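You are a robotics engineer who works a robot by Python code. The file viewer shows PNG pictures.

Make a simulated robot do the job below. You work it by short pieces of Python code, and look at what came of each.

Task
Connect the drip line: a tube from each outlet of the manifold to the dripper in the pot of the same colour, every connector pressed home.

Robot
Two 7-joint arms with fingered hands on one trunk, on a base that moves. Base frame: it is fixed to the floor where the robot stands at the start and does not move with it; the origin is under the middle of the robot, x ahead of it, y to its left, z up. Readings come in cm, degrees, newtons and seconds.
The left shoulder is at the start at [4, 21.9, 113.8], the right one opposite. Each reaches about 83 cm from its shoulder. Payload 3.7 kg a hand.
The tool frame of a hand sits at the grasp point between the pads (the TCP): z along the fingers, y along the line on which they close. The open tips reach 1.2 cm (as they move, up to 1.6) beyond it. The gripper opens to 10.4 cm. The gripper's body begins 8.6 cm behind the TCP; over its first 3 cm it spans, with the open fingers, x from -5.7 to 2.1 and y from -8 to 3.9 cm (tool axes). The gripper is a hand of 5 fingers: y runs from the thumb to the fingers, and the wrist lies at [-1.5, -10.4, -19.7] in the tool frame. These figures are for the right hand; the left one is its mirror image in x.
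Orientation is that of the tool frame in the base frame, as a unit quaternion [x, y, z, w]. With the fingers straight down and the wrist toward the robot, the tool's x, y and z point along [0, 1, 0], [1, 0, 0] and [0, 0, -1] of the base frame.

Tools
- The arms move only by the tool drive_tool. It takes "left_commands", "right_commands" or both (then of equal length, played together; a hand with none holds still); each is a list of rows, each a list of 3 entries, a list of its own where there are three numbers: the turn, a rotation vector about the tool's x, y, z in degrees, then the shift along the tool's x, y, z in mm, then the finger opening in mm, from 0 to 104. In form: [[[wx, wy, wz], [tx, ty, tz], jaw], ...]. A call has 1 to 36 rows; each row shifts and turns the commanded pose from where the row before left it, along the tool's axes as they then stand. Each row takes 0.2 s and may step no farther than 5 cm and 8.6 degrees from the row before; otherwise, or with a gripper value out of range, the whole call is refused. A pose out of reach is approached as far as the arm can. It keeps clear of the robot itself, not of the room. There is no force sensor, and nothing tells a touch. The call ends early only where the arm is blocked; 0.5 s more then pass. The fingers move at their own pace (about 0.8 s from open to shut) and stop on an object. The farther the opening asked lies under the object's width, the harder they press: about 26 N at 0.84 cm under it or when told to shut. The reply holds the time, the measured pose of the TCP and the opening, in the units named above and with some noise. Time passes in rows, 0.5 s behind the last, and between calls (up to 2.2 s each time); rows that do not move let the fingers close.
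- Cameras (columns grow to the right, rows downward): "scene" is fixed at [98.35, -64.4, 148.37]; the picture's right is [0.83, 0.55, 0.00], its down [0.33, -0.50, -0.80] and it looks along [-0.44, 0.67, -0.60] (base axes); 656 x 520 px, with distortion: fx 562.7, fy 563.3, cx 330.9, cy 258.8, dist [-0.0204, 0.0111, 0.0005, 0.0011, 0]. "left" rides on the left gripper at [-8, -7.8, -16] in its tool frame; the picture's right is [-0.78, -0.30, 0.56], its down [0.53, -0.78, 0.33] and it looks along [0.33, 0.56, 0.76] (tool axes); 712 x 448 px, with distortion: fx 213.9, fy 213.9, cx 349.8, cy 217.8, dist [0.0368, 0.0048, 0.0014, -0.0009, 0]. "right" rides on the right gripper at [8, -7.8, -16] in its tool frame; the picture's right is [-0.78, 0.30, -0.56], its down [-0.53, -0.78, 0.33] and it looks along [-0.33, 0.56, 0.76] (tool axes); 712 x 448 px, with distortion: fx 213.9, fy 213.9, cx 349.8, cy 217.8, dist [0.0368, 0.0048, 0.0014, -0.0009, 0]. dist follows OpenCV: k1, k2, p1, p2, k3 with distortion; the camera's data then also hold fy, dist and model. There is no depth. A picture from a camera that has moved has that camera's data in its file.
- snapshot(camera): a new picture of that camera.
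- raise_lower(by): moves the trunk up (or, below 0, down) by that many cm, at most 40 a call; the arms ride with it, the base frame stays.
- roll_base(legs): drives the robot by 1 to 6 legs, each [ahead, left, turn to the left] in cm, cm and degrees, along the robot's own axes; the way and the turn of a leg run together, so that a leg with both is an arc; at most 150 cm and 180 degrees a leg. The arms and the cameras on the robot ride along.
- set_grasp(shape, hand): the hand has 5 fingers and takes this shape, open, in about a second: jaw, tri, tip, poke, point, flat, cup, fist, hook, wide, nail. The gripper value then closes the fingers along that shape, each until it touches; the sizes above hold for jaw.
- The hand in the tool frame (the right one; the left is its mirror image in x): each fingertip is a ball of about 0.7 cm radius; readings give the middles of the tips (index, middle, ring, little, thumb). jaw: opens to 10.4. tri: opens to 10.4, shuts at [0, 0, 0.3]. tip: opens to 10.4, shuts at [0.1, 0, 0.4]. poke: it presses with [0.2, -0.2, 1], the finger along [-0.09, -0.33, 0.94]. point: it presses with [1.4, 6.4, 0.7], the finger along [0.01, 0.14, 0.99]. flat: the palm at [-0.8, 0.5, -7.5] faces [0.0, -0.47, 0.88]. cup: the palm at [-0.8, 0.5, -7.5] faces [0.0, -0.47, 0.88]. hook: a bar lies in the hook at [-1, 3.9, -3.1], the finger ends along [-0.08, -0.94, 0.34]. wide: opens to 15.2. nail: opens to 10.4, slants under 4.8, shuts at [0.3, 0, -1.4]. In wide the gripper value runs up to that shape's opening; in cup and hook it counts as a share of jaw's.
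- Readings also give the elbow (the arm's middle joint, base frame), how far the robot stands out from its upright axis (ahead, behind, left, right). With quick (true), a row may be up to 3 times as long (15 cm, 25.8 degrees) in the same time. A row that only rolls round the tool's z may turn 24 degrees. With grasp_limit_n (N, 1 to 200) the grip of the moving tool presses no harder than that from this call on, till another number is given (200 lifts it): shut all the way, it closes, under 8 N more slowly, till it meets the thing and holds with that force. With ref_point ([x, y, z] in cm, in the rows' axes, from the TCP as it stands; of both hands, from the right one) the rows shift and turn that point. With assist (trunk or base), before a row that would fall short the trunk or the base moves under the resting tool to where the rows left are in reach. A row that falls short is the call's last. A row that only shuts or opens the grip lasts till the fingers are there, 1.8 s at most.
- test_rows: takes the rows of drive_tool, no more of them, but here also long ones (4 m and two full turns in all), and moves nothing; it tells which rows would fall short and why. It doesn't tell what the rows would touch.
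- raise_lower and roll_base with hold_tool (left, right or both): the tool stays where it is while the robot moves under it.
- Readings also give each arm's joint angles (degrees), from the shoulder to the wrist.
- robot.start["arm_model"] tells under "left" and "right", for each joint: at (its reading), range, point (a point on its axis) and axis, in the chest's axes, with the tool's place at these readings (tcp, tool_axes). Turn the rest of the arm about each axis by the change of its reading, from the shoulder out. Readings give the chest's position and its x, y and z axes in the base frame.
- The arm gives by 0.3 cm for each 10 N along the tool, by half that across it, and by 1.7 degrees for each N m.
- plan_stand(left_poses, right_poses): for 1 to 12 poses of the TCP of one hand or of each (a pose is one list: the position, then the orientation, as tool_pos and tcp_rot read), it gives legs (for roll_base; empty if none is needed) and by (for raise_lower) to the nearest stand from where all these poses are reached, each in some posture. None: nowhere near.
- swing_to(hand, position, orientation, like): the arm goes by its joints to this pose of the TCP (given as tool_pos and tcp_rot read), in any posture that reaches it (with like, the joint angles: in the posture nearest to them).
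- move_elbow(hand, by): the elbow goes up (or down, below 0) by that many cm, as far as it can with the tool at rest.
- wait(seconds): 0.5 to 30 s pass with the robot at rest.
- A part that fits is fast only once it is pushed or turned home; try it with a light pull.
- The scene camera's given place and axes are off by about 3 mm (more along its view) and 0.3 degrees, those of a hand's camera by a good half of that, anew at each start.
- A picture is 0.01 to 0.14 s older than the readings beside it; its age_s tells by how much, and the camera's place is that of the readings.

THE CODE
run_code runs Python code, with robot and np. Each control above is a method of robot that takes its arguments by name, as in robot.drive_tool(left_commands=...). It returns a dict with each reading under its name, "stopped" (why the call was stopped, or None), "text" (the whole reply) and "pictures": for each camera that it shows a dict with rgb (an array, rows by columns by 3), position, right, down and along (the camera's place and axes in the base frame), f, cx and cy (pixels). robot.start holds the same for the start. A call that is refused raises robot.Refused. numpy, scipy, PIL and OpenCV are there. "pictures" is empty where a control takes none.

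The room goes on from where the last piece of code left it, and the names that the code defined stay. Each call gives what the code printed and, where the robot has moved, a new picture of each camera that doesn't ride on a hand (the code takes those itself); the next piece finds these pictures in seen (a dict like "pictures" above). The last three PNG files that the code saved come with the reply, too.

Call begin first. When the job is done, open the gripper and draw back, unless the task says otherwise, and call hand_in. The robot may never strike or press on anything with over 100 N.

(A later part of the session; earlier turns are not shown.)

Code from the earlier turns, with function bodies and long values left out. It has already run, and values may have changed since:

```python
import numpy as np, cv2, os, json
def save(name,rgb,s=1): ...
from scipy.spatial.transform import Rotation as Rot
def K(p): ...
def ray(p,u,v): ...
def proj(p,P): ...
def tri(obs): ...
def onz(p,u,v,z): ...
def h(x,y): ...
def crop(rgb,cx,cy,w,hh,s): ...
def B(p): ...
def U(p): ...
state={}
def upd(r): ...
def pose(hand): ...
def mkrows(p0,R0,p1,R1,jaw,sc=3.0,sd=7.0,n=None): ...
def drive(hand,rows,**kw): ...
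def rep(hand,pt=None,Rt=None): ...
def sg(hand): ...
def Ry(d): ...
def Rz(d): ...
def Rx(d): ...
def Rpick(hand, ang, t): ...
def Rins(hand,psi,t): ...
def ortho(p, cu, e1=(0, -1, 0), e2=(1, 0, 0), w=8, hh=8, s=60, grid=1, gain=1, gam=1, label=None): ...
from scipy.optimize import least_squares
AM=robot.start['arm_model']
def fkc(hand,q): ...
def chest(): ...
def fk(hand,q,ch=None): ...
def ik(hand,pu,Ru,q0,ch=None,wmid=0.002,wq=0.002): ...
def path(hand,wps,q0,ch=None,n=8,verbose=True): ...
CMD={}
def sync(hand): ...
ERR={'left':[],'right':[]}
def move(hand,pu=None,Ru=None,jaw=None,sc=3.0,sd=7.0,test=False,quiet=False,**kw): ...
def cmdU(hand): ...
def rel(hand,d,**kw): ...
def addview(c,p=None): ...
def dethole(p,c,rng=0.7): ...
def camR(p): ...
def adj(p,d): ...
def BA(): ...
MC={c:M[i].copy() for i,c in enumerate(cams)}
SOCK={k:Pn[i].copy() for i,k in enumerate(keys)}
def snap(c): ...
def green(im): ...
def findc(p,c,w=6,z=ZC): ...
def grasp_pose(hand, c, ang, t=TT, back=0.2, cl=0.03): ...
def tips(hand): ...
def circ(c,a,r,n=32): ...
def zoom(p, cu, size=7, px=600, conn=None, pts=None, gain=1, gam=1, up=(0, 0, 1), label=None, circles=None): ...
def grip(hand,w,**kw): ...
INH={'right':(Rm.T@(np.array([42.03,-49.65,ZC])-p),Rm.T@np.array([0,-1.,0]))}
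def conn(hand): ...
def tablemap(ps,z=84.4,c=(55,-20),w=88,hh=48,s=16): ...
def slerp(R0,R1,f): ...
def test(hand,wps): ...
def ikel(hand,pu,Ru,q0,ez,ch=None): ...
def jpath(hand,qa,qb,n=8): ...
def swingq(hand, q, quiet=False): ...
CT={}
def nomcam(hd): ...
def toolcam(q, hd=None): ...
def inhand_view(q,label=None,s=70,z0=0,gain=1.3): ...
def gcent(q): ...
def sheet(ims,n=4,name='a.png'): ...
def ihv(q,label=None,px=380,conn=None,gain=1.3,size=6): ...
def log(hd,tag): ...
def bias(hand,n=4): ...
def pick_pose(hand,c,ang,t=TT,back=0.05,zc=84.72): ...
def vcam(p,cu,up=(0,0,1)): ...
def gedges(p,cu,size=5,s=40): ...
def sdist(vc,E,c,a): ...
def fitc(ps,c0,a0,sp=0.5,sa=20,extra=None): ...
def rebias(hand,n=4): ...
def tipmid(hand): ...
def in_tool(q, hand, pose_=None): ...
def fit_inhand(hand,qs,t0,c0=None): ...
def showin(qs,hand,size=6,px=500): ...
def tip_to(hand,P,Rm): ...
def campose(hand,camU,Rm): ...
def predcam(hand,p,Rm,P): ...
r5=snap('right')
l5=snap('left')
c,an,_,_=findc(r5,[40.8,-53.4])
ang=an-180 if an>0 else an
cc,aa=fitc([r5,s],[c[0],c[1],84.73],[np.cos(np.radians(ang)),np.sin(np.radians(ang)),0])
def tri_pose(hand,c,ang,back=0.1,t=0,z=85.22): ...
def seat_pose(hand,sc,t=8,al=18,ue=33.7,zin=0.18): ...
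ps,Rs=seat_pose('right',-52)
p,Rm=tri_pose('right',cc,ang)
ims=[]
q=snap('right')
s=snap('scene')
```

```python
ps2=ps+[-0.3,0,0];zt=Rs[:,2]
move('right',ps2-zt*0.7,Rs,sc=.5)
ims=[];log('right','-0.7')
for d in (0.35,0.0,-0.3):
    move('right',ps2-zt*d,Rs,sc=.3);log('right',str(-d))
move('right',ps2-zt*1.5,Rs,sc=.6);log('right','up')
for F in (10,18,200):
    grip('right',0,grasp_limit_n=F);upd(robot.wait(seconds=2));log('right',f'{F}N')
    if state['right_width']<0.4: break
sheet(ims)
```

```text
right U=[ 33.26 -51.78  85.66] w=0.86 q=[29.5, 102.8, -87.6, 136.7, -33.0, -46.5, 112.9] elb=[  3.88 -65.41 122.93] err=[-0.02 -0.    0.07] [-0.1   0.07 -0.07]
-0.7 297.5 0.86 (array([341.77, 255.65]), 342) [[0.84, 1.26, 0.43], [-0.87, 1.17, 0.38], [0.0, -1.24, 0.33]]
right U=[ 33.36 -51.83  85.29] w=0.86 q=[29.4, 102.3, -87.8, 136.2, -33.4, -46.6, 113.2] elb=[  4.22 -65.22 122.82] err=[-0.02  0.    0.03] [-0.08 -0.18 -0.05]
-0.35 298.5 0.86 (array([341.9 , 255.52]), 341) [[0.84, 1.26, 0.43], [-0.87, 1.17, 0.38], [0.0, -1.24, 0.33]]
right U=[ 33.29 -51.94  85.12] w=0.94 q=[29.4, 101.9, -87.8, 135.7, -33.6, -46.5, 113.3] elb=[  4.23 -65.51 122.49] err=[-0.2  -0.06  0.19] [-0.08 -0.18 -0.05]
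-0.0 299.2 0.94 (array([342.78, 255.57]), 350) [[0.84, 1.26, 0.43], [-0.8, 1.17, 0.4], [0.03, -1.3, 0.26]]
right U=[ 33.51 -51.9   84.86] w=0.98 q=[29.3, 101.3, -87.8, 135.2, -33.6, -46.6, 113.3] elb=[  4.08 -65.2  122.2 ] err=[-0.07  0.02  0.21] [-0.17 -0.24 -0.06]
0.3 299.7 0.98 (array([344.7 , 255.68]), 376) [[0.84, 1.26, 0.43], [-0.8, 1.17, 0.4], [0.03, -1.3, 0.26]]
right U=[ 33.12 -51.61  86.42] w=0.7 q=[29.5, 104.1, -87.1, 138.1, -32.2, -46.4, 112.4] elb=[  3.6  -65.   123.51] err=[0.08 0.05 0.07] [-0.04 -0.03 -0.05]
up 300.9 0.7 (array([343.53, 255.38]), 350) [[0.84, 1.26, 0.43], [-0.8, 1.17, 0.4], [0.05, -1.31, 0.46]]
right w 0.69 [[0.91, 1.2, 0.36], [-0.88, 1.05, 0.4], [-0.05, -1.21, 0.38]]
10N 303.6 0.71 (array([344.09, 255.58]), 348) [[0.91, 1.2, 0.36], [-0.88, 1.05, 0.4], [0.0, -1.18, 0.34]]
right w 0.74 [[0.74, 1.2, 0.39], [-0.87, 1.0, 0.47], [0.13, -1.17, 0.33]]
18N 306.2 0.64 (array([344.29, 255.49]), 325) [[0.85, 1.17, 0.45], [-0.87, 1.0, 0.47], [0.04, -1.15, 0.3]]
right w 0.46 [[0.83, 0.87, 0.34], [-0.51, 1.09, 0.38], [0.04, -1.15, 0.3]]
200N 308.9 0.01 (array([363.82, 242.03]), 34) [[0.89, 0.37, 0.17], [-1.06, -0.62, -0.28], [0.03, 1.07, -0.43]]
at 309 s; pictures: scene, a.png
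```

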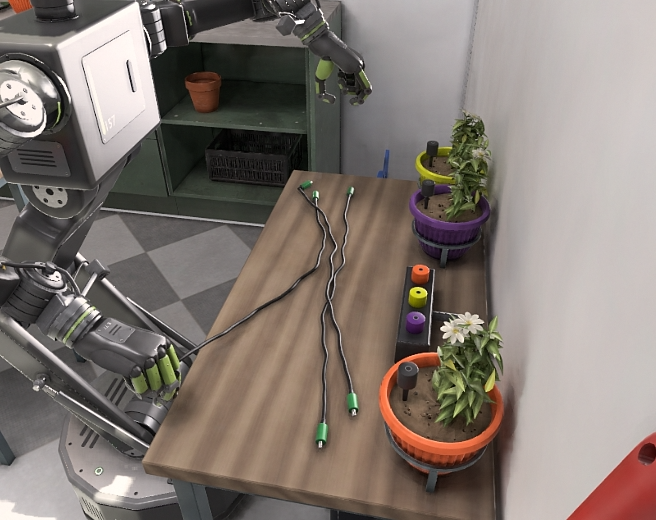

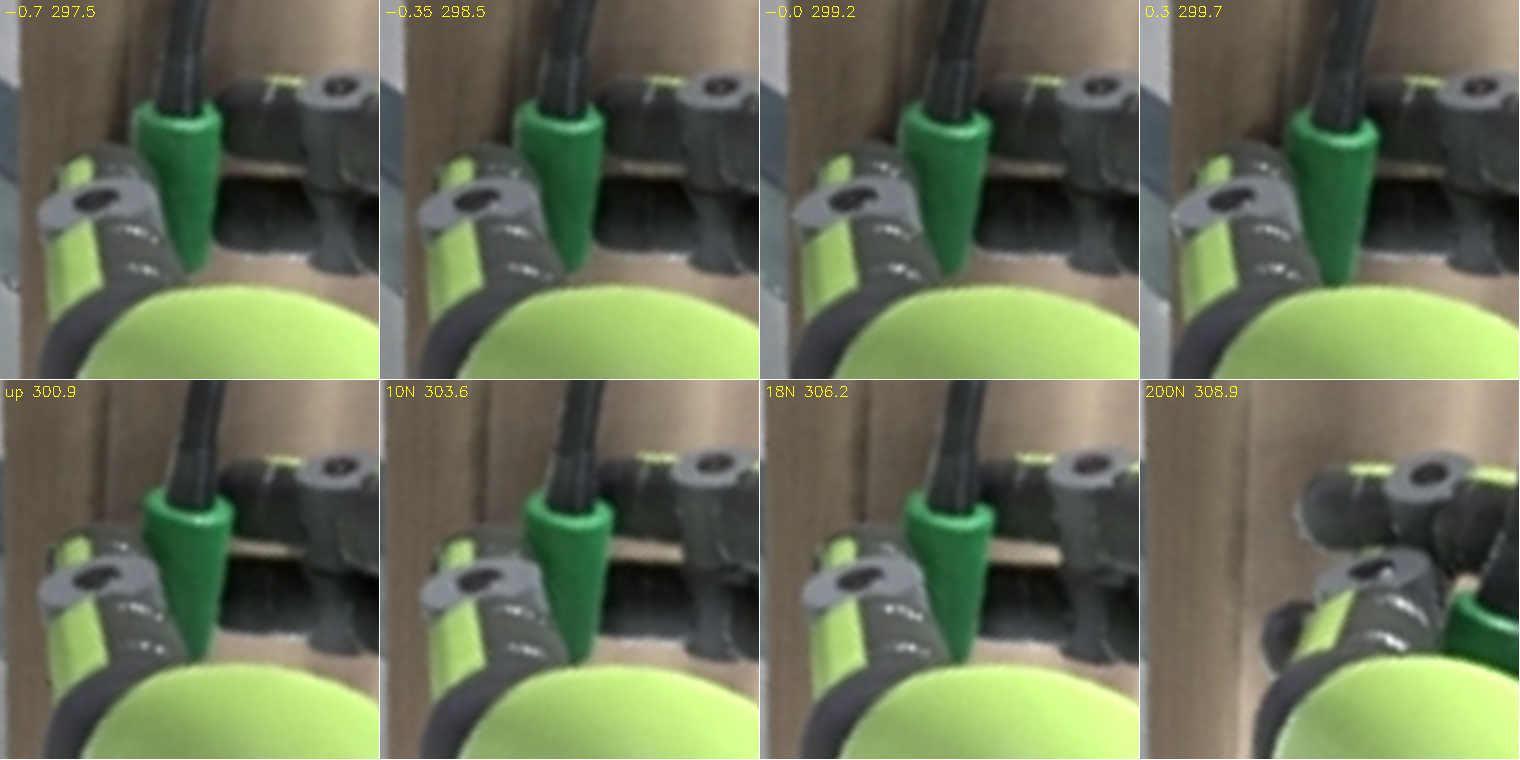

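```python
q=snap('right');a=crop(q['rgb'],350,250,140,100,5)
move('right',[43,-51,87],None,sc=1.0)
move('right',[43,-52,86.3],Rpick('right',-100,0),sc=1.0,sd=4)
q=snap('right');b=crop(q['rgb'],350,250,140,100,5)
save('a.png',np.hstack([a,b]))
```

```text
right U=[ 42.95 -50.87  86.87] w=0.01 q=[34.2, 91.3, -71.9, 127.9, -4.2, -43.5, 89.1] elb=[  7.41 -65.63 117.68] err=[-0.05  0.13 -0.13] [-0.1   0.07 -0.07]
right U=[ 43.11 -52.11  86.37] w=0.01 q=[39.9, 88.4, -64.6, 120.4, 40.4, -47.2, 64.2] elb=[  8.62 -65.29 116.8 ] err=[ 0.11 -0.11  0.07] [-0.05  0.1  -0.25]
at 314 s; pictures: scene, a.png
```

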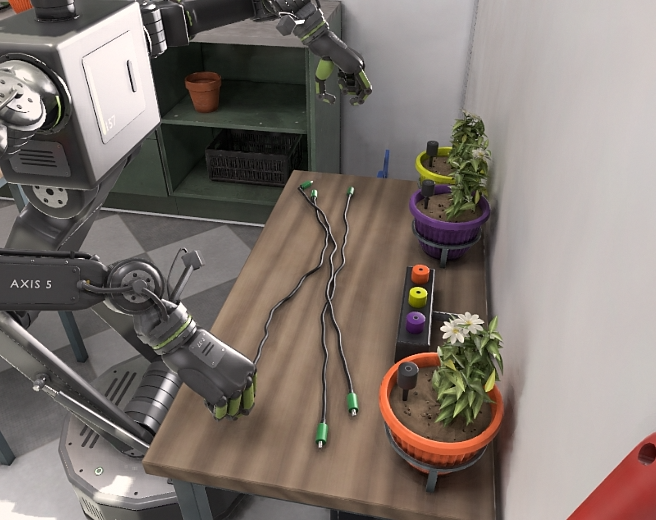

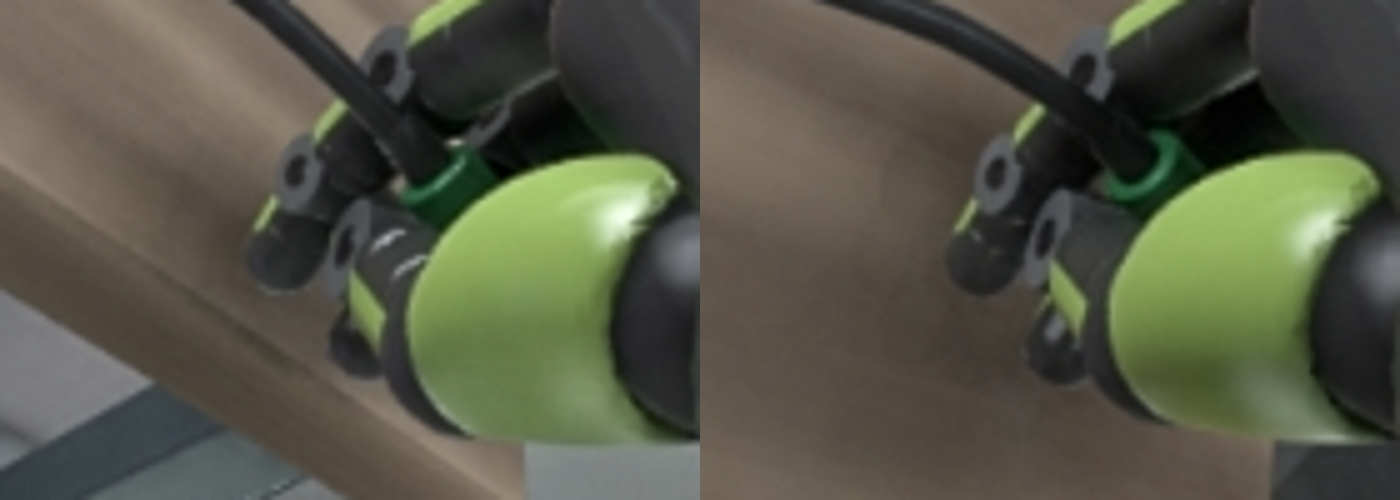

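```python
grip('right',40);upd(robot.wait(seconds=0.5));rel('right',[0,0,4],sc=1)
move('right',[48,-51,97],Rpick('right',-90,0),jaw=28)
def plan_swing(hand,p1,R1,qend,N=5,ch=None,q0=None):
    q0=np.array(state[hand+'_joint angles'] if q0 is None else q0);p0,R0,_=fk(hand,q0,ch);rg=np.array(AM[hand]['range'])
    M=2*N
    def f(x):
        Q=np.vstack([q0,x.reshape(N-1,7),qend]);res=[]
        for i in range(1,M):
            q=Q[i//2] if i%2==0 else (Q[i//2]+Q[i//2+1])/2
            p,Rm,_=fk(hand,q,ch);res+=list((p-(p0+(p1-p0)*i/M))/1.5)+list(np.degrees(Rot.from_matrix(Rm@slerp(R0,R1,i/M).T).as_rotvec())/8)
        res+=list((np.diff(Q,axis=0)/20).ravel())
        return np.array(res)
    x0=np.array([q0+(qend-q0)*i/N for i in range(1,N)]).ravel()
    s=least_squares(f,x0,bounds=(np.tile(rg[:,0]+5,N-1),np.tile(rg[:,1]-5,N-1)))
    return np.vstack([s.x.reshape(N-1,7),qend])
p1=np.array([59,-36,100.]);R1=Rins('right',10,0)
qe,e=ikel('right',p1,R1,[40,40,-60,90,130,80,0],100);print(qe,e)
Q=plan_swing('right',p1,R1,qe)
for q in Q:
    p,Rm,pts=fk('right',q);print(np.round(q),p,'pin',-Rm[:,0],'elb',np.round(pts[3]),'wr',np.round(pts[5]))
```

```text
right w 4.01 [[0.9, 2.68, 0.47], [-0.75, 2.7, 0.36], [-0.07, -2.84, 0.3]]
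right U=[ 43.01 -51.93  90.31] w=4.01 q=[43.3, 91.6, -60.1, 123.5, 49.1, -51.5, 58.9] elb=[  7.65 -65.57 117.64] err=[0.01 0.07 0.01] [-0.1  -0.05 -0.25]
right U=[ 47.86 -51.03  97.03] w=2.69 q=[51.7, 84.3, -51.0, 114.7, 67.3, -60.4, 34.6] elb=[ 10.86 -64.85 115.51] err=[-0.14 -0.03  0.03] [ 0.16 -0.03 -0.25]
[ 40.76  43.4  -67.82 112.13 143.27  89.25   0.57] 2.324924118295427e-05
[ 48.  91. -58. 109.  88. -28.  31.] [ 50.1  -49.65  98.06] pin [-0.01 -0.91 -0.41] elb [  8. -66. 118.] wr [ 36. -58. 113.]
[ 42.  90. -67. 112. 123.   9.   7.] [ 51.85 -46.78  97.61] pin [ 0.01 -0.71 -0.7 ] elb [  8. -66. 117.] wr [ 33. -57. 105.]
[ 42.  79. -72. 122. 148.  44. -11.] [ 54.12 -42.58  98.17] pin [-0.11 -0.52 -0.84] elb [ 12. -65. 113.] wr [ 32. -47. 102.]
[ 42.  62. -70. 122. 151.  72. -10.] [ 56.57 -39.04  99.32] pin [-0.14 -0.27 -0.95] elb [ 18. -61. 106.] wr [ 34. -37. 101.]
[ 41.  43. -68. 112. 143.  89.   1.] [ 59. -36. 100.] pin [ 0. -0. -1.] elb [ 23. -54. 100.] wr [ 38. -29.  99.]
at 318 s; pictures: scene
```

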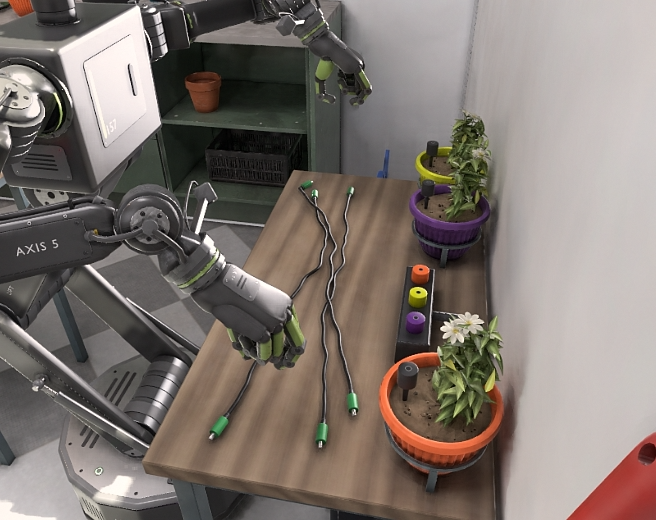

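```python
q_pick=np.array(state['right_joint angles'])
for q in Q: swingq('right',q)
Rm=Rins('right',5,0)
INH['right']=(np.array([-0.1,-0.1,0.55]),np.array([-1.,0,0]))
move('right',tip_to('right',SOCK['mo']+[0,0,3],Rm),Rm,jaw=14,sc=2)
s1=snap('scene');l=snap('left')
move('right',tip_to('right',SOCK['mo']+[-0.5,0,0.5],Rm),Rm,jaw=14,sc=1)
s=snap('scene');l=snap('left')
save('a.png',np.hstack([zoom(x,SOCK['mo']+[-3,0,1],size=20,px=700,conn=conn('right'),gain=1.3) for x in (s,l)]))
```

```text
right U=[ 50.15 -49.54  97.65] w=2.7 q=[44.5, 91.1, -54.2, 109.7, 87.4, -27.8, 31.2] elb=[  7.95 -65.68 118.07] err=[-0.08 -0.01 -0.09] [-0.05  0.16 -0.18]
   dt 1.2
right U=[ 52.05 -46.78  97.24] w=2.7 q=[36.4, 90.3, -61.8, 111.8, 120.6, 8.6, 8.6] elb=[  8.03 -65.54 117.01] err=[ 0.07 -0.12  0.04] [-0.01 -0.02  0.24]
   dt 1.4
right U=[ 54.25 -42.62  97.88] w=2.7 q=[39.5, 79.1, -69.2, 121.3, 148.1, 44.4, -12.0] elb=[ 11.81 -64.51 112.53] err=[-0.13 -0.02 -0.  ] [-0.17  0.26 -0.27]
   dt 1.3
right U=[ 56.63 -38.99  99.07] w=2.7 q=[38.5, 61.8, -66.3, 122.1, 150.9, 71.4, -10.9] elb=[ 17.22 -60.77 105.82] err=[-0.02 -0.03 -0.13] [0.19 0.14 0.06]
   dt 1.3
right U=[ 59.07 -35.83  99.72] w=2.7 q=[36.8, 42.2, -63.1, 112.1, 141.4, 87.2, -1.8] elb=[ 21.9  -53.76  98.91] err=[-0.11  0.04  0.07] [0.14 0.3  0.11]
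   dt 1.4
right U=[ 66.01 -22.39  96.05] w=1.26 q=[45.1, 11.7, -68.3, 79.4, 134.9, 91.3, 0.0] elb=[ 29.23 -38.19  96.22] err=[ 0.17  0.03 -0.24] [-0.13 -0.31  0.07]
right U=[ 65.28 -22.3   93.7 ] w=1.26 q=[42.8, 11.2, -68.8, 77.2, 133.0, 90.5, 2.9] elb=[ 27.81 -38.26  95.24] err=[-0.06  0.13 -0.09] [-0.29 -0.28  0.07]
at 329 s; pictures: scene, a.png
```

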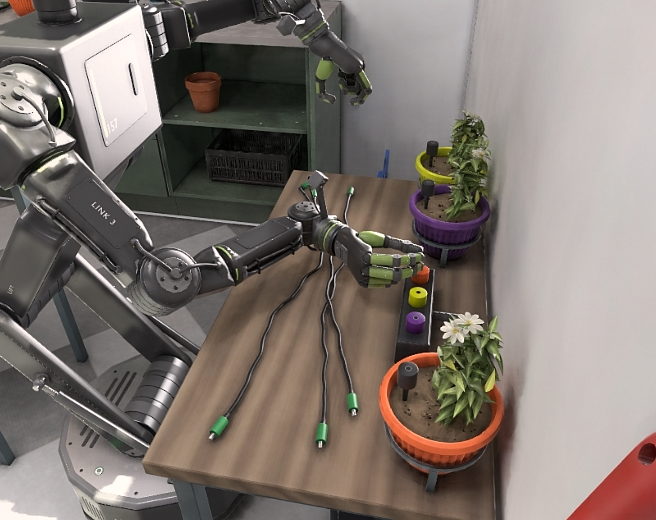

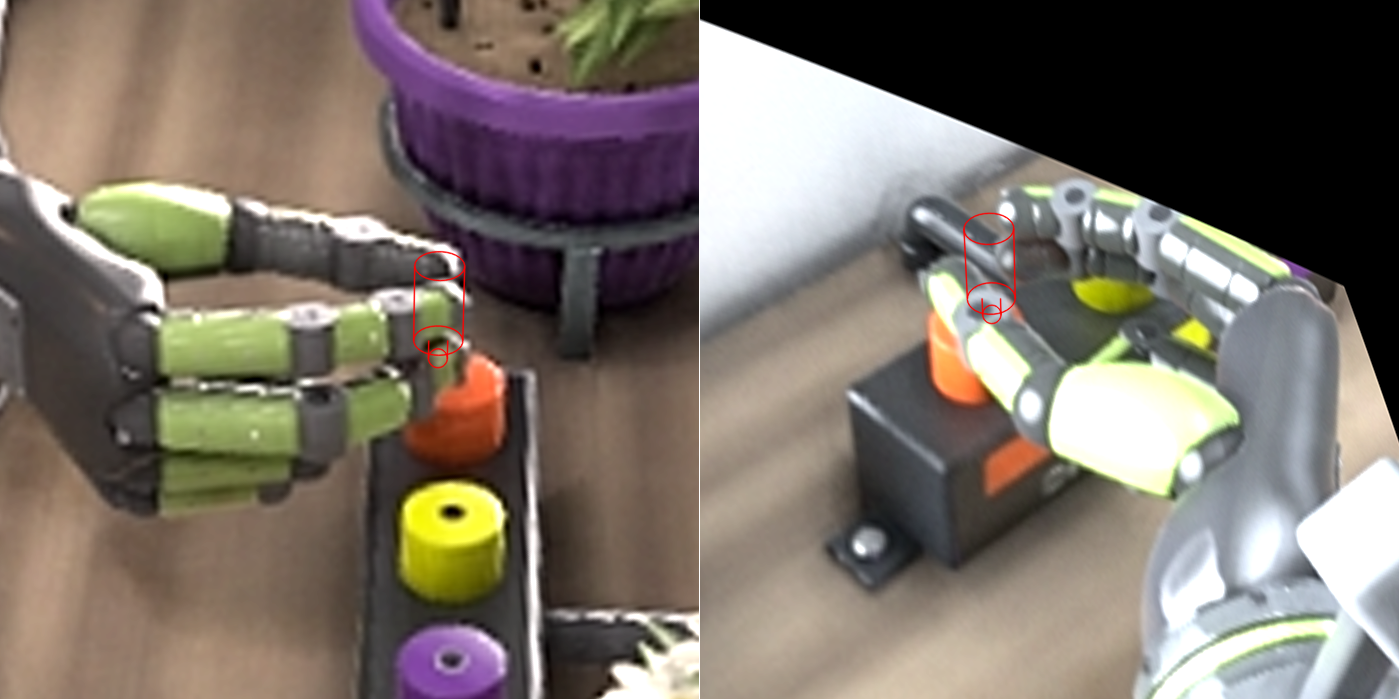

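```python
def caps(hand,p,Rm,elb=None):
    k=sg(hand);f=lambda v:p+Rm@(np.array(v,float)*[k,1,1])
    C=[(f([-0.8,0.8,-2.5]),f([-1.6,0,-7.5]),4.6),(f([-1.5,-1.5,-9]),f([-1.5,-10.4,-19.7]),4.8),(f([8,-7.8,-16.5]),f([3,-9,-17]),2.8)]
    if elb is not None: C.append((f([-1.5,-10.4,-19.7]),np.array(elb),5.5))
    return C
def spheres(C,n=5): return np.array([np.r_[a+(b-a)*t,r] for a,b,r in C for t in np.linspace(0,1,n)])
POTS=[(70.3,-51.2),(70.5,-5.3),(70.7,11.7)]
def envclear(S):
    P=S[:,:3];d=[]
    def box(lo,hi):
        q=np.maximum(np.array(lo)-P,P-np.array(hi));return np.linalg.norm(np.maximum(q,0),axis=1)+np.minimum(q.max(1),0)
    def cyl(u,s,r,z):
        q=np.c_[np.hypot(P[:,0]-u,P[:,1]-s)-r,P[:,2]-z];return np.linalg.norm(np.maximum(q,0),axis=1)+np.minimum(q.max(1),0)
    d=[box([33.3,-60.2,70],[80,21,84.6]),box([64,-38,80],[68.7,-18.5,91]),78-P[:,0]]
    for u,s in POTS: d+=[cyl(u,s,7.4,94),cyl(u-4.3,s,1.2,98.3),cyl(u+2.5,s,5.5,113)]
    return (np.min(d,0)-S[:,3]).min()
def pairclear(S1,S2): return (np.linalg.norm(S1[:,None,:3]-S2[None,:,:3],axis=2)-S1[:,None,3]-S2[None,:,3]).min()
def thumbS(hand,p,Rm):
    k=sg(hand);f=lambda v:p+Rm@(np.array(v,float)*[k,1,1])
    return spheres([(f([0,-1.3,0.4]),f([0,-3.2,-4.5]),0.8),(f([0,-3.4,-5.5]),f([-.5,-3.6,-8.5]),1.7),(f([-.9,1.2,.4]),f([-1,4,-4]),.75),(f([.9,1.2,.4]),f([1,4,-4]),.75),(f([-2,0,-9]),f([-1.5,-10.4,-19.7]),4.3),(f([-3.5,0,-4.5]),f([-3.5,3,-4.5]),1.5),(f([8,-7.8,-16.5]),f([3,-9,-17]),2.5)],8)
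def sight(o,P,S):
    d=P-o;L=np.linalg.norm(d);d/=L;t=np.clip((S[:,:3]-o)@d,0,L)
    return (np.linalg.norm(S[:,:3]-o-t[:,None]*d,axis=1)-S[:,3]).min()
def freepix(hd,uv):
    u,v=uv
    if hd=='right': u=700-u
    return 20<v<428 and 20<u<690 and (u>400 or v<150)
def observer(hd,target,other,ntry=40000,seed=0,extraS=None,box=None):
    rng=np.random.default_rng(seed);oh,op,oR,oelb=other;S2=spheres(caps(oh,op,oR,oelb));TS=thumbS(oh,op,oR);out=[]
    if extraS is not None: S2=np.vstack([S2,extraS])
    k=-sg(hd);R0=Rpick(hd,90*k,0)
    for i in range(ntry):
        cam=target+np.array([rng.uniform(-24,4),k*rng.uniform(8,32),rng.uniform(1,22)])
        sc_=sight(cam,target+[0,0,0.1],TS)
        if sc_<0.3: continue
        Rm=Rz(-k*rng.uniform(-30,130))@Rot.from_rotvec(np.r_[rng.normal(0,.7,2),0]).as_matrix()@R0
        p=campose(hd,cam,Rm);v=(Rm@CT[hd][1]).T@(target-cam)
        if v[2]<5 or not freepix(hd,predcam(hd,p,Rm,target)): continue
        S=spheres(caps(hd,p,Rm));e=envclear(S);c=pairclear(S,S2)
        if e<1.5 or c<2.5: continue
        out.append((v[2]+0.3*np.linalg.norm(v)-2*min(sc_,0.8),p,Rm,cam,e,c,sc_))
    out.sort(key=lambda x:x[0]);res=[]
    for sc_,p,Rm,cam,e,c,si in out[:150]:
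        q,er=ik(hd,p,Rm,state[hd+'_joint angles']);rg=np.array(AM[hd]['range']);mg=np.min(np.minimum(q-rg[:,0],rg[:,1]-q))
        if er>0.05 or mg<8: continue
        S=spheres(caps(hd,p,Rm,fk(hd,q)[2][3]))
        if envclear(S)<1.5 or pairclear(S,S2)<2.5: continue
        res.append((p,Rm,q));print('%.1f'%sc_,'tcp',p,'cam',cam,'z',Rm[:,2],'px',np.round(predcam(hd,p,Rm,target)),'clr %.1f %.1f %.1f'%(e,c,si),np.round(q))
        if len(res)>=6: break
    return res
Rm=Rins('right',5,0);pp=tip_to('right',SOCK['mo']+[0,0,0.3],Rm)
res=observer('left',SOCK['mo'],('right',pp,Rm,U(state['right_elbow'])))
```

```text
16.1 tcp [ 68.37 -18.66 106.48] cam [55.22 -8.46 96.29] z [ 0.88 -0.47 -0.04] px [594. 192.] clr 3.5 3.3 0.9 [ 62.  18. -69.  68.  15.  22. -16.]
17.8 tcp [ 67.9  -19.78 105.32] cam [54.88 -8.81 95.79] z [ 0.95 -0.3   0.03] px [518. 138.] clr 6.2 2.5 1.0 [ 60.  18. -67.  77.  -8.   3. -17.]
18.1 tcp [ 60.96 -21.66 108.87] cam [51.02 -7.9  99.22] z [ 0.67 -0.74 -0.08] px [648. 371.] clr 7.3 2.6 0.4 [ 70.  22. -80.  74.  15.  34.   1.]
18.8 tcp [ 65.72 -14.75 106.64] cam [56.09 -4.13 93.39] z [ 0.84 -0.5   0.19] px [573. 144.] clr 2.8 5.8 1.3 [ 59.  24. -68.  70.  15.  36. -29.]
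19.6 tcp [ 62.3  -22.76 104.68] cam [53.33 -6.53 98.61] z [ 0.38 -0.88 -0.28] px [502. 406.] clr 2.0 4.5 0.7 [ 75.  11. -90.  45.  16.  59.  30.]
20.0 tcp [ 69.7  -18.73 102.08] cam [55.04 -7.68 95.45] z [ 0.9  -0.37 -0.21] px [484. 176.] clr 3.1 3.4 1.1 [ 68.  19. -78.  68.   8.  11.  -7.]
at 329 s; pictures: none, as the robot has not moved
```

```python
KO=np.array([[66.4,-22,99,4],[67,-17,100,5],[69,-15,95,4],[64,-15,90,3],[63,-25,106,6]])
res=observer('left',SOCK['mo'],('right',pp,Rm,U(state['right_elbow'])),extraS=KO,ntry=80000)
```

```text
23.2 tcp [ 59.17  -6.4  107.73] cam [44.96 -1.13 95.44] z [ 0.72 -0.67  0.18] px [643. 422.] clr 5.2 5.1 1.2 [  79.   33. -119.   81.  -97.  -81.  162.]
23.3 tcp [ 66.23 -11.39 114.89] cam [ 52.41  -1.25 105.55] z [ 0.93 -0.36 -0.05] px [670.  87.] clr 1.5 6.7 0.4 [ 72.  35. -72.  90.   6.   5.  -1.]
23.5 tcp [ 64.5  -10.37 112.86] cam [ 53.47   0.89 101.35] z [ 0.91 -0.41  0.12] px [607.  66.] clr 1.9 6.3 0.9 [ 64.  36. -66.  90.   5.  15. -18.]
24.9 tcp [ 63.54  -9.16 111.78] cam [ 49.14   0.07 102.37] z [ 0.83 -0.55 -0.11] px [663. 250.] clr 1.6 7.3 0.7 [ 61.  37. -65.  88.  22.  22.   1.]
25.6 tcp [62.11  0.35 99.59] cam [44.2  -2.73 92.48] z [ 0.98 -0.03 -0.2 ] px [599. 109.] clr 3.5 2.9 1.3 [  65.   43. -101.  100.  -66.  -63.  104.]
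25.7 tcp [ 63.36   1.54 103.78] cam [45.62  1.7  95.66] z [ 0.96 -0.26 -0.13] px [668. 164.] clr 4.1 7.7 1.3 [  74.   46. -106.   96.  -80.  -58.  129.]
at 329 s; pictures: none, as the robot has not moved
```

```python
move('right',p1,R1,sc=2)
for q in list(Q[::-1][1:])+[q_pick]: swingq('right',q,quiet=True)
ERR['right']=[]
move('right',[45,-55,94],Rpick('right',-100,0),jaw=28)
r5=snap('right');s=snap('scene')
c,an,_,_=findc(r5,[42,-53.5],w=8);print(c,an,findc(s,c))
ang=an-180 if an>0 else an
p,Rm=tri_pose('right',c,ang)
move('right',p+[0,0,3],Rm,sc=2);move('right',p+[0,0,0.6],Rm,sc=1)
q=snap('right');print(findc(q,c),bias('right',3))
a=np.array([np.cos(np.radians(ang)),np.sin(np.radians(ang)),0]);c[2]=84.73
save('a.png',zoom(q,c,size=8,px=600,conn=(c,a),pts=tips('right'),gain=1.3))
```

```text
right U=[ 59.14 -35.98  99.87] w=1.26 q=[37.8, 42.6, -63.9, 112.4, 141.8, 88.0, -1.8] elb=[ 22.03 -53.69  98.83] err=[ 0.14  0.02 -0.13] [-0.21  0.27 -0.23]
right U=[ 45.05 -55.01  93.89] w=2.62 q=[44.2, 92.1, -53.0, 117.2, 61.1, -53.2, 46.8] elb=[  7.55 -65.5  118.3 ] err=[ 0.05 -0.01 -0.11] [ 0.2   0.11 -0.09]
[ 41.56 -53.69  84.8 ] -102.4 (array([ 41.68, -53.87,  84.8 ]), np.float64(-102.4), 3.4, 1.6)
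right U=[ 41.65 -53.52  88.24] w=2.63 q=[37.7, 94.2, -60.5, 123.1, 44.9, -46.8, 64.0] elb=[  6.74 -65.67 118.7 ] err=[-0.08  0.11  0.02] [ 0.2   0.11 -0.05]
right U=[ 41.71 -53.59  85.85] w=2.63 q=[35.8, 92.0, -62.4, 121.2, 40.1, -45.1, 66.9] elb=[  7.85 -65.37 117.71] err=[-0.02  0.04  0.03] [ 0.15  0.21 -0.21]
(array([ 41.6 , -53.98,  84.8 ]), np.float64(-104.6), 3.22, 1.7) [-0.02  0.05 -0.02]
at 342 s; pictures: scene, a.png
```

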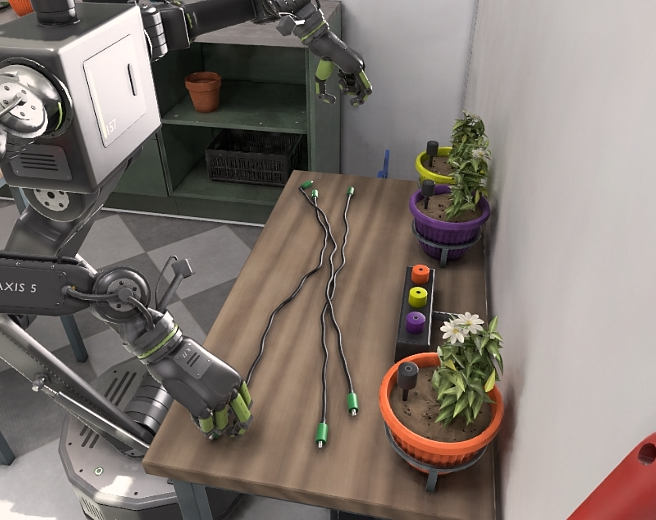

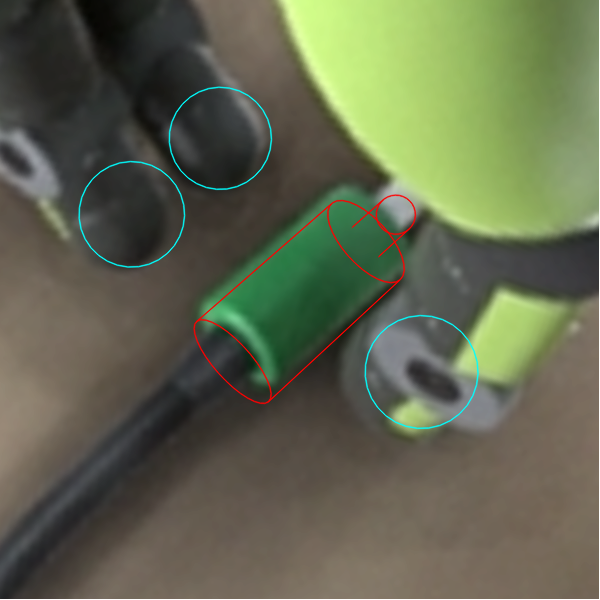

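```python
def cmdcam(q,hd=None):
    hd=hd or q['cam'];p,Rm=CMD[hd];c,Rc=CT[hd];o=dict(q);o['position']=p+Rm@c;o['right'],o['down'],o['along']=(Rm@Rc).T
    return adj(o,MC[hd])
def fit_flat(q,c,ang):
    a=np.array([np.cos(np.radians(ang)),np.sin(np.radians(ang)),0])
    cc,aa=fitc([q],[c[0],c[1],84.73],a,extra=lambda c,a:((c[2]-84.73)/0.01)**2+(a[2]/0.003)**2)
    return cc,np.degrees(np.arctan2(aa[1],aa[0]))
qc=cmdcam(q);c,ang=fit_flat(qc,findc(qc,c)[0],ang);print(c,ang)
a=np.array([np.cos(np.radians(ang)),np.sin(np.radians(ang)),0])
save('b.png',zoom(qc,c,size=8,px=500,conn=(c,a),pts=tips('right'),gain=1.3))
p,Rm=tri_pose('right',c,ang,back=0.12)
move('right',p+[0,0,0.3],Rm,sc=1);move('right',p,Rm,sc=.5)
grip('right',0,grasp_limit_n=4);upd(robot.wait(seconds=0.5))
ims=[];log('right','shut')
rel('right',[0,0,1.5],sc=.75);grip('right',0,grasp_limit_n=6);log('right','lift')
move('right',[48,-51,97],Rpick('right',-90,0),sc=1.5);log('right','up')
sheet(ims)
```

```text
[ 41.52 -54.01  84.73] -102.90179894224842
right U=[ 41.7  -53.86  85.5 ] w=2.63 q=[35.5, 91.7, -62.6, 120.8, 39.1, -45.2, 67.6] elb=[  7.58 -65.7  117.72] err=[ 0.    0.07 -0.02] [-0.15  0.05 -0.12]
right U=[ 41.7  -53.75  85.25] w=2.67 q=[35.2, 91.4, -62.8, 120.6, 38.3, -45.0, 68.2] elb=[  7.67 -65.52 117.57] err=[0.01 0.18 0.03] [-0.15  0.05 -0.12]
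right w 0.88 [[0.79, 1.17, 0.42], [-0.91, 1.26, 0.4], [-0.05, -1.43, 0.27]]
shut 345.3 0.89 (array([342.61, 257.27]), 399) [[0.79, 1.17, 0.42], [-0.91, 1.26, 0.4], [-0.05, -1.43, 0.27]]
right U=[ 41.76 -53.79  86.8 ] w=0.89 q=[36.3, 92.7, -61.4, 121.8, 41.4, -46.1, 66.2] elb=[  7.26 -65.83 118.26] err=[0.07 0.14 0.08] [-0.2  -0.1  -0.12]
right w 0.81 [[0.92, 1.01, 0.41], [-0.95, 1.16, 0.33], [0.12, -1.41, 0.27]]
lift 346.7 0.81 (array([341.6 , 257.12]), 372) [[0.92, 1.01, 0.41], [-0.95, 1.16, 0.33], [0.12, -1.41, 0.27]]
right U=[ 47.86 -50.98  96.95] w=0.86 q=[48.6, 83.9, -47.7, 114.9, 66.8, -60.9, 34.6] elb=[ 11.02 -65.24 115.45] err=[-0.14  0.02 -0.05] [0.1  0.06 0.  ]
up 349.0 0.86 (array([340.91, 254.88]), 393) [[0.92, 1.01, 0.41], [-0.91, 1.13, 0.42], [0.11, -1.32, 0.33]]
at 349 s; pictures: scene, b.png, a.png
```

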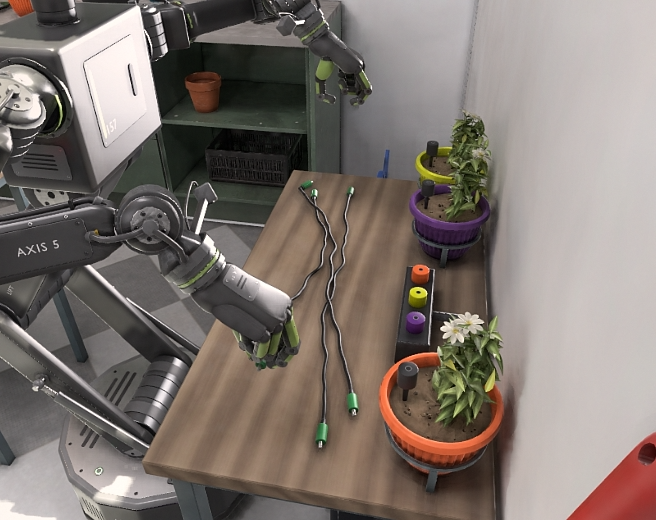

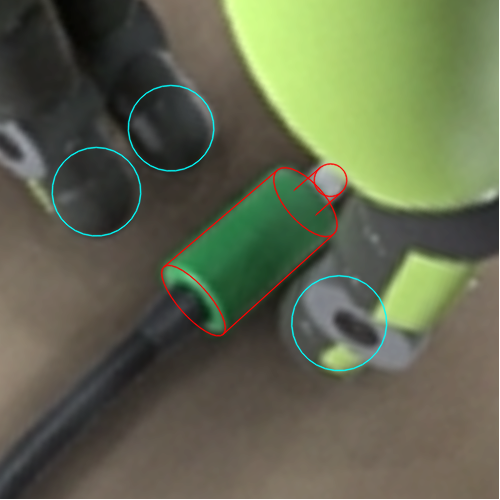

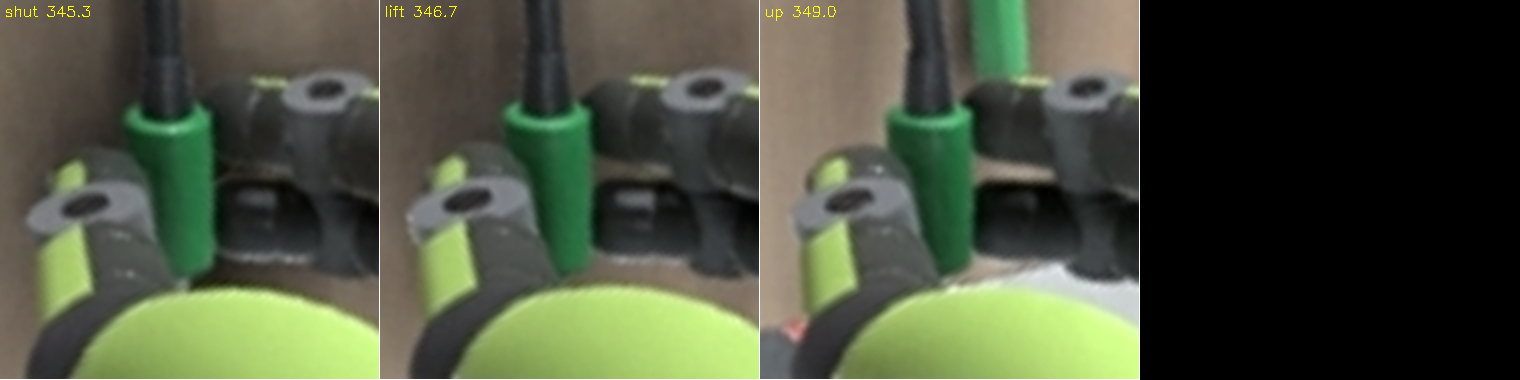

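```python
Rl_=Rpick('left',50,0)@Rx(-15);pl=campose('left',[45,4,112],Rl_)
move('left',pl,Rl_)
Q=plan_swing('right',p1,R1,qe)
ims=[];SS=[]
for q in Q:
    swingq('right',q,quiet=True);log('right','swing');SS.append((snap('scene'),CMD['right']))
    if state['right_width']<0.4: break
sheet(ims,5)
INH['right']=(np.array([-0.12,-0.1,0.55]),np.array([-1.,0,0]))
save('b.png',np.hstack([zoom(in_tool(s,'right',ps_),INH['right'][0],size=7,px=380,up=(1,0,0),conn=INH['right'],gain=1.3) for s,ps_ in SS[1:]]))
```

```text
left U=[58.99  2.77 98.64] w=2.58 q=[77.2, 51.4, -78.1, 99.6, 74.2, -41.7, 10.9] elb=[ 26.73  33.68 113.76] err=[-0.09  0.15  0.08] [-0.23  0.29  0.3 ]
swing 352.9 0.92 (array([341.83, 257.48]), 374) [[0.92, 1.01, 0.41], [-0.91, 1.13, 0.42], [-0.05, -1.32, 0.36]]
Traceback (most recent call last):
  File "code59", line 7, in <module>
    swingq('right',q,quiet=True);log('right','swing');SS.append((snap('scene'),CMD['right']))
    ~~~~~~^^^^^^^^^^^^^^^^^^^^^^
  File "code30", line 8, in swingq
    r=upd(robot.swing_to(hand=hand,position=list(map(float,B(p))),orientation=list(map(float,Rot.from_matrix(T@Rm).as_quat())),like=list(map(float,q))))
          ~~~~~~~~~~~~~~^^^^^^^^^^^^^^^^^^^^^^^^^^^^^^^^^^^^^^^^^^^^^^^^^^^^^^^^^^^^^^^^^^^^^^^^^^^^^^^^^^^^^^^^^^^^^^^^^^^^^^^^^^^^^^^^^^^^^^^^^^^^^^^
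Refused: it found no way there; nothing moved
at 353 s; pictures: scene
```

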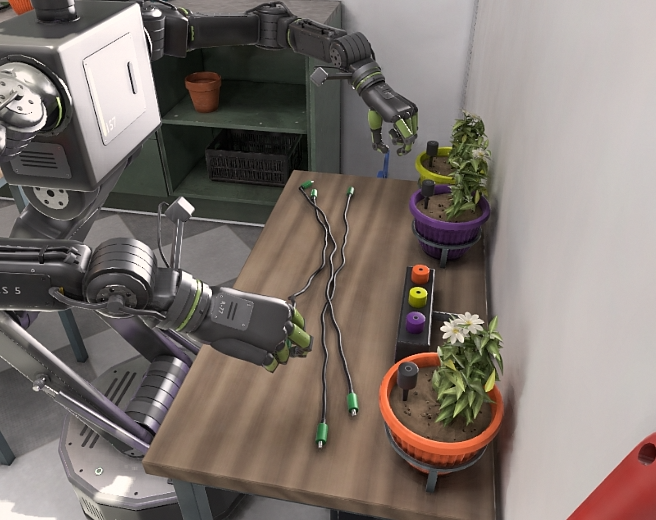

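```python
rep('right');print(np.round(Q))
def tryswing(hand,cands):
    for i,q in enumerate(cands):
        try:
            swingq(hand,q);print('took',i);return True
        except robot.Refused as e: print('refused',i,np.round(q),e)
    return False
qn=np.array(state['right_joint angles'])
c1=Q[1].copy();c2=(Q[1]+Q[2])/2;c3=Q[1]*.8+Q[2]*.2;c4=Q[1]*.7+qn*.3
print(tryswing('right',[c3,c2,c4,Q[2]]))
log('right','swing')
```

```text
right U=[ 50.2  -49.5   97.72] w=0.92 q=[40.6, 90.9, -51.0, 109.5, 87.5, -27.2, 30.8] elb=[  8.16 -65.61 118.19]
[[ 45.  91. -55. 110.  87. -27.  31.]
 [ 40.  90. -65. 112. 123.   9.   6.]
 [ 40.  79. -71. 121. 147.  45. -11.]
 [ 41.  62. -69. 122. 151.  72. -10.]
 [ 41.  43. -68. 112. 143.  89.   1.]]
refused 0 [ 40.  88. -66. 114. 128.  16.   3.] it found no way there; nothing moved
refused 1 [ 40.  85. -68. 117. 135.  27.  -2.] it found no way there; nothing moved
right U=[ 51.34 -45.65  97.95] w=0.99 q=[35.2, 90.5, -56.5, 111.4, 106.2, -1.6, 19.7] elb=[  8.28 -65.45 117.75] err=[0.04 0.   0.09] [-0.    0.16 -0.13]
   dt 1.2
took 2
True
swing 354.1 0.99 (array([342.99, 257.81]), 346) [[0.92, 1.01, 0.41], [-0.9, 1.26, 0.38], [-0.05, -1.32, 0.36]]
at 354 s; pictures: scene
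```

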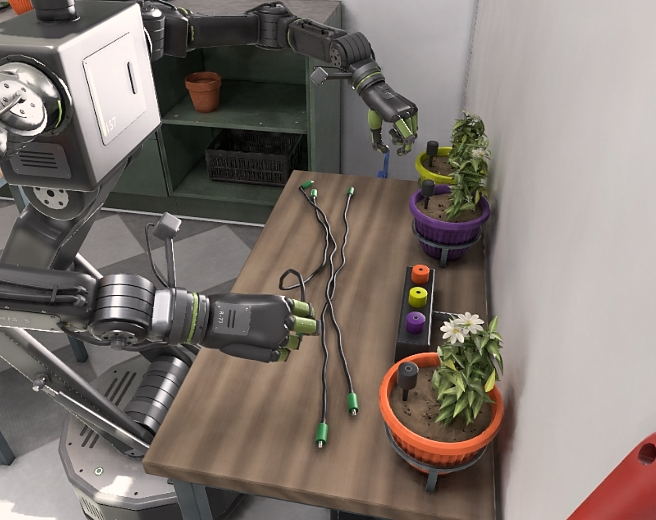

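```python
def follow(hand,Q,holding=True,onstep=None):
    for q in Q:
        for tries in range(6):
            qn=np.array(state[hand+'_joint angles']);done=False
            for f in (1,0.66,0.5,0.3):
                try:
                    swingq(hand,qn+(q-qn)*f,quiet=True);done=f;break
                except robot.Refused as e: pass
            if not done: raise RuntimeError('no swing')
            if holding and state[hand+'_width']<0.4: raise RuntimeError('lost it')
            if done==1: break
        if onstep: onstep()
    ERR[hand]=[];rep(hand)
ims=[];SS=[]
def ons():
    log('right','swing');SS.append((snap('scene'),CMD['right']))
follow('right',Q[1:],onstep=ons)
sheet(ims,4)
INH['right']=(np.array([-0.12,-0.1,0.55]),np.array([-1.,0,0]))
save('b.png',np.hstack([zoom(in_tool(s,'right',ps_),INH['right'][0],size=7,px=380,up=(1,0,0),conn=INH['right'],gain=1.3) for s,ps_ in SS]))
```

```text
swing 355.1 1.02 (array([342.74, 257.73]), 361) [[0.92, 1.01, 0.41], [-0.93, 1.13, 0.44], [-0.05, -1.32, 0.36]]
swing 356.9 1.02 (array([342.17, 257.57]), 367) [[0.92, 1.01, 0.41], [-0.91, 1.2, 0.4], [-0.05, -1.32, 0.36]]
swing 358.4 1.01 (array([341.81, 257.95]), 365) [[0.92, 1.01, 0.41], [-0.88, 1.14, 0.26], [-0.05, -1.32, 0.36]]
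swing 360.5 0.91 (array([341.54, 258.45]), 327) [[0.9, 0.89, 0.45], [-0.88, 1.14, 0.26], [0.13, -1.3, 0.28]]
right U=[ 59.17 -35.86  99.73] w=0.91 q=[37.0, 42.0, -63.1, 112.0, 140.9, 87.3, -2.0] elb=[ 21.98 -53.73  98.7 ]
at 361 s; pictures: scene, a.png, b.png
```

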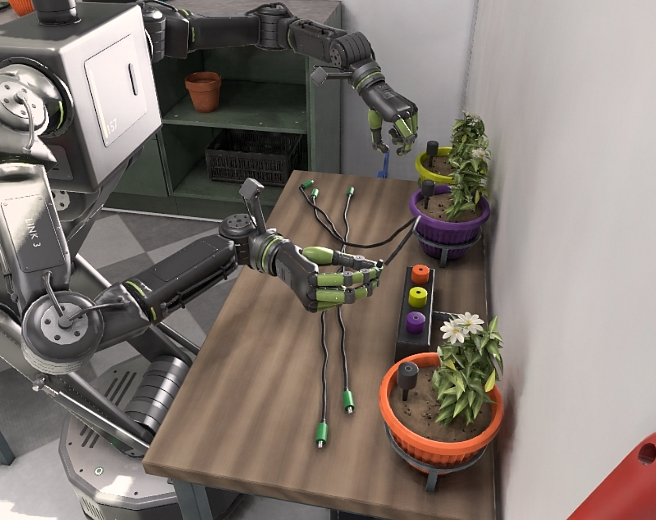

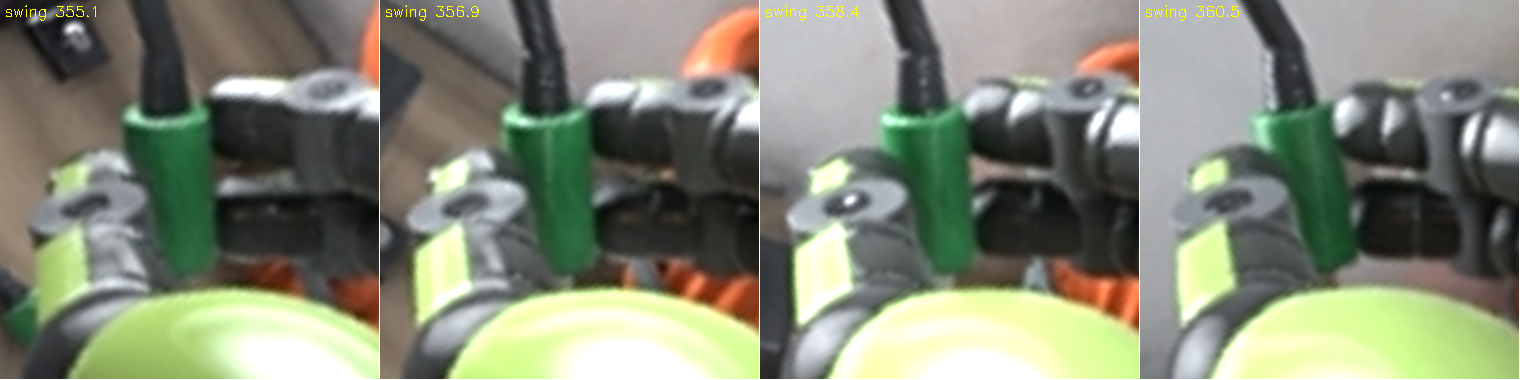

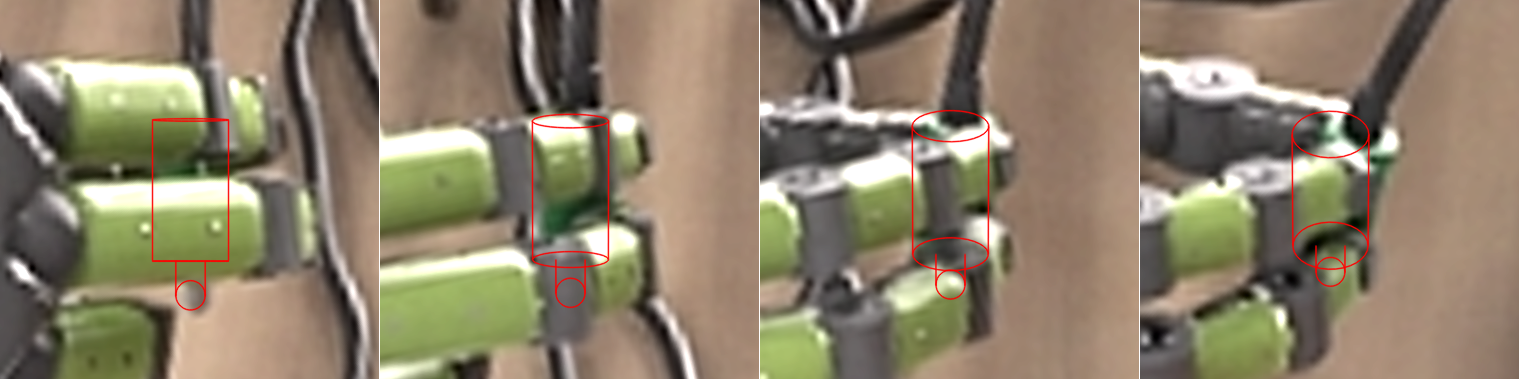

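```python
try:
    follow('right',list(Q[::-1][1:])+[q_pick])
except RuntimeError as e: print(e)
ims=[];log('right','back');sheet(ims)
```

```text
lost it
code33:25: RuntimeWarning: Mean of empty slice.
  return np.round([xx[m].mean(),yy[m].mean()],2),int(m.sum())
numpy/_core/_methods.py:144: RuntimeWarning: invalid value encountered in scalar divide
  ret = ret.dtype.type(ret / rcount)
back 362.8 0.04 (array([nan, nan]), 0) [[0.96, 0.35, 0.25], [-0.87, 0.54, 0.25], [0.03, -0.42, 0.1]]
at 363 s; pictures: scene, a.png
```

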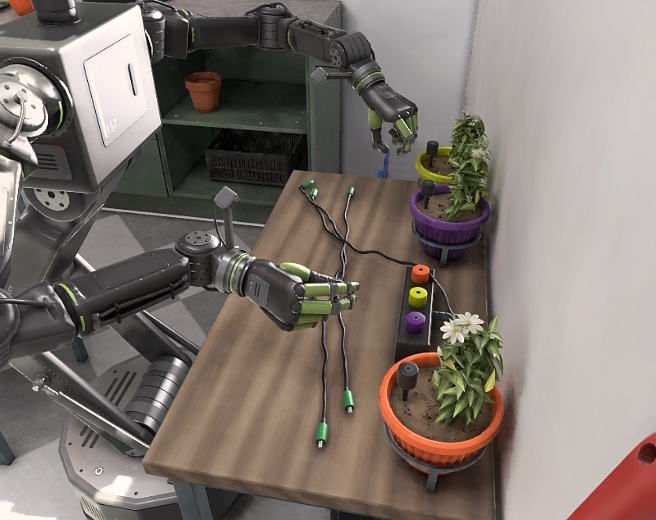

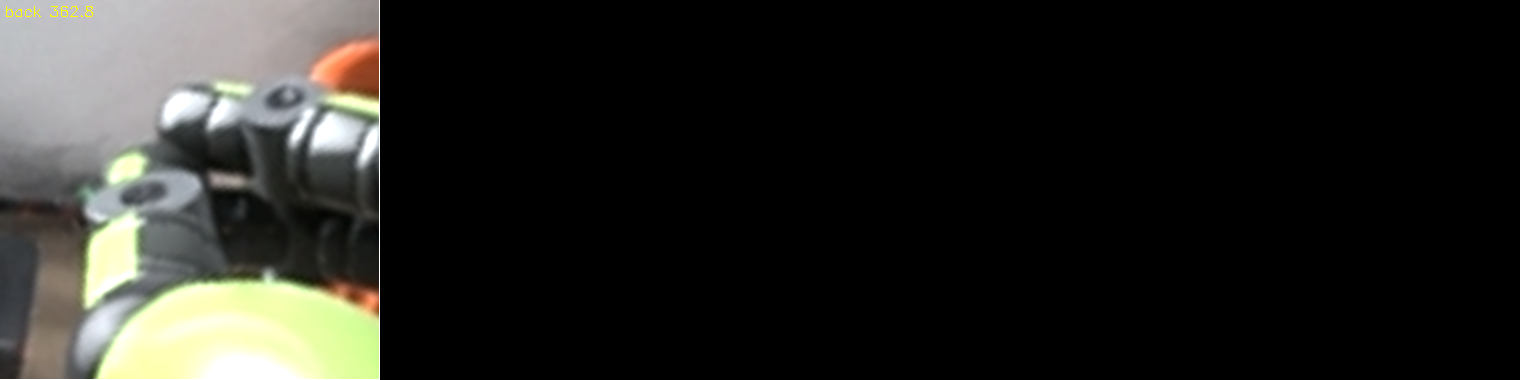

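```python
grip('right',28,grasp_limit_n=200)
follow('right',list(Q[::-1][2:])+[q_pick],holding=False)
move('right',[58,-40,108],Rpick('right',-90,0))
r5=snap('right');s=snap('scene');l5=snap('left')
move('left',[52,2,104],Rpick('left',90,0));l6=snap('left')
save('a.png',ortho(r5,[62,-28,84.4],w=48,hh=34,s=28,grid=2,gain=1.3))
save('b.png',ortho(l6,[54,-2,84.4],w=48,hh=44,s=24,grid=2))
```

```text
right w 2.83 [[0.87, 2.09, 0.42], [-0.92, 2.11, 0.38], [0.02, -2.19, 0.32]]
right U=[ 47.89 -50.91  97.15] w=2.84 q=[49.9, 84.1, -49.0, 115.2, 66.7, -61.0, 35.3] elb=[ 10.75 -65.18 116.07]
right U=[ 58.34 -39.81 108.08] w=2.84 q=[74.6, 50.1, -48.5, 97.5, 59.0, -91.1, 35.4] elb=[ 27.14 -56.99 113.38] err=[0.34 0.19 0.08] [-0.32  0.06  0.  ]
left U=[ 52.1    2.32 104.18] w=2.58 q=[89.7, 43.2, -77.8, 114.9, 59.7, -88.1, 69.3] elb=[ 30.6   30.33 118.05] err=[0.1  0.32 0.18] [-0.13 -0.22  0.26]
at 374 s; pictures: scene, a.png, b.png
```

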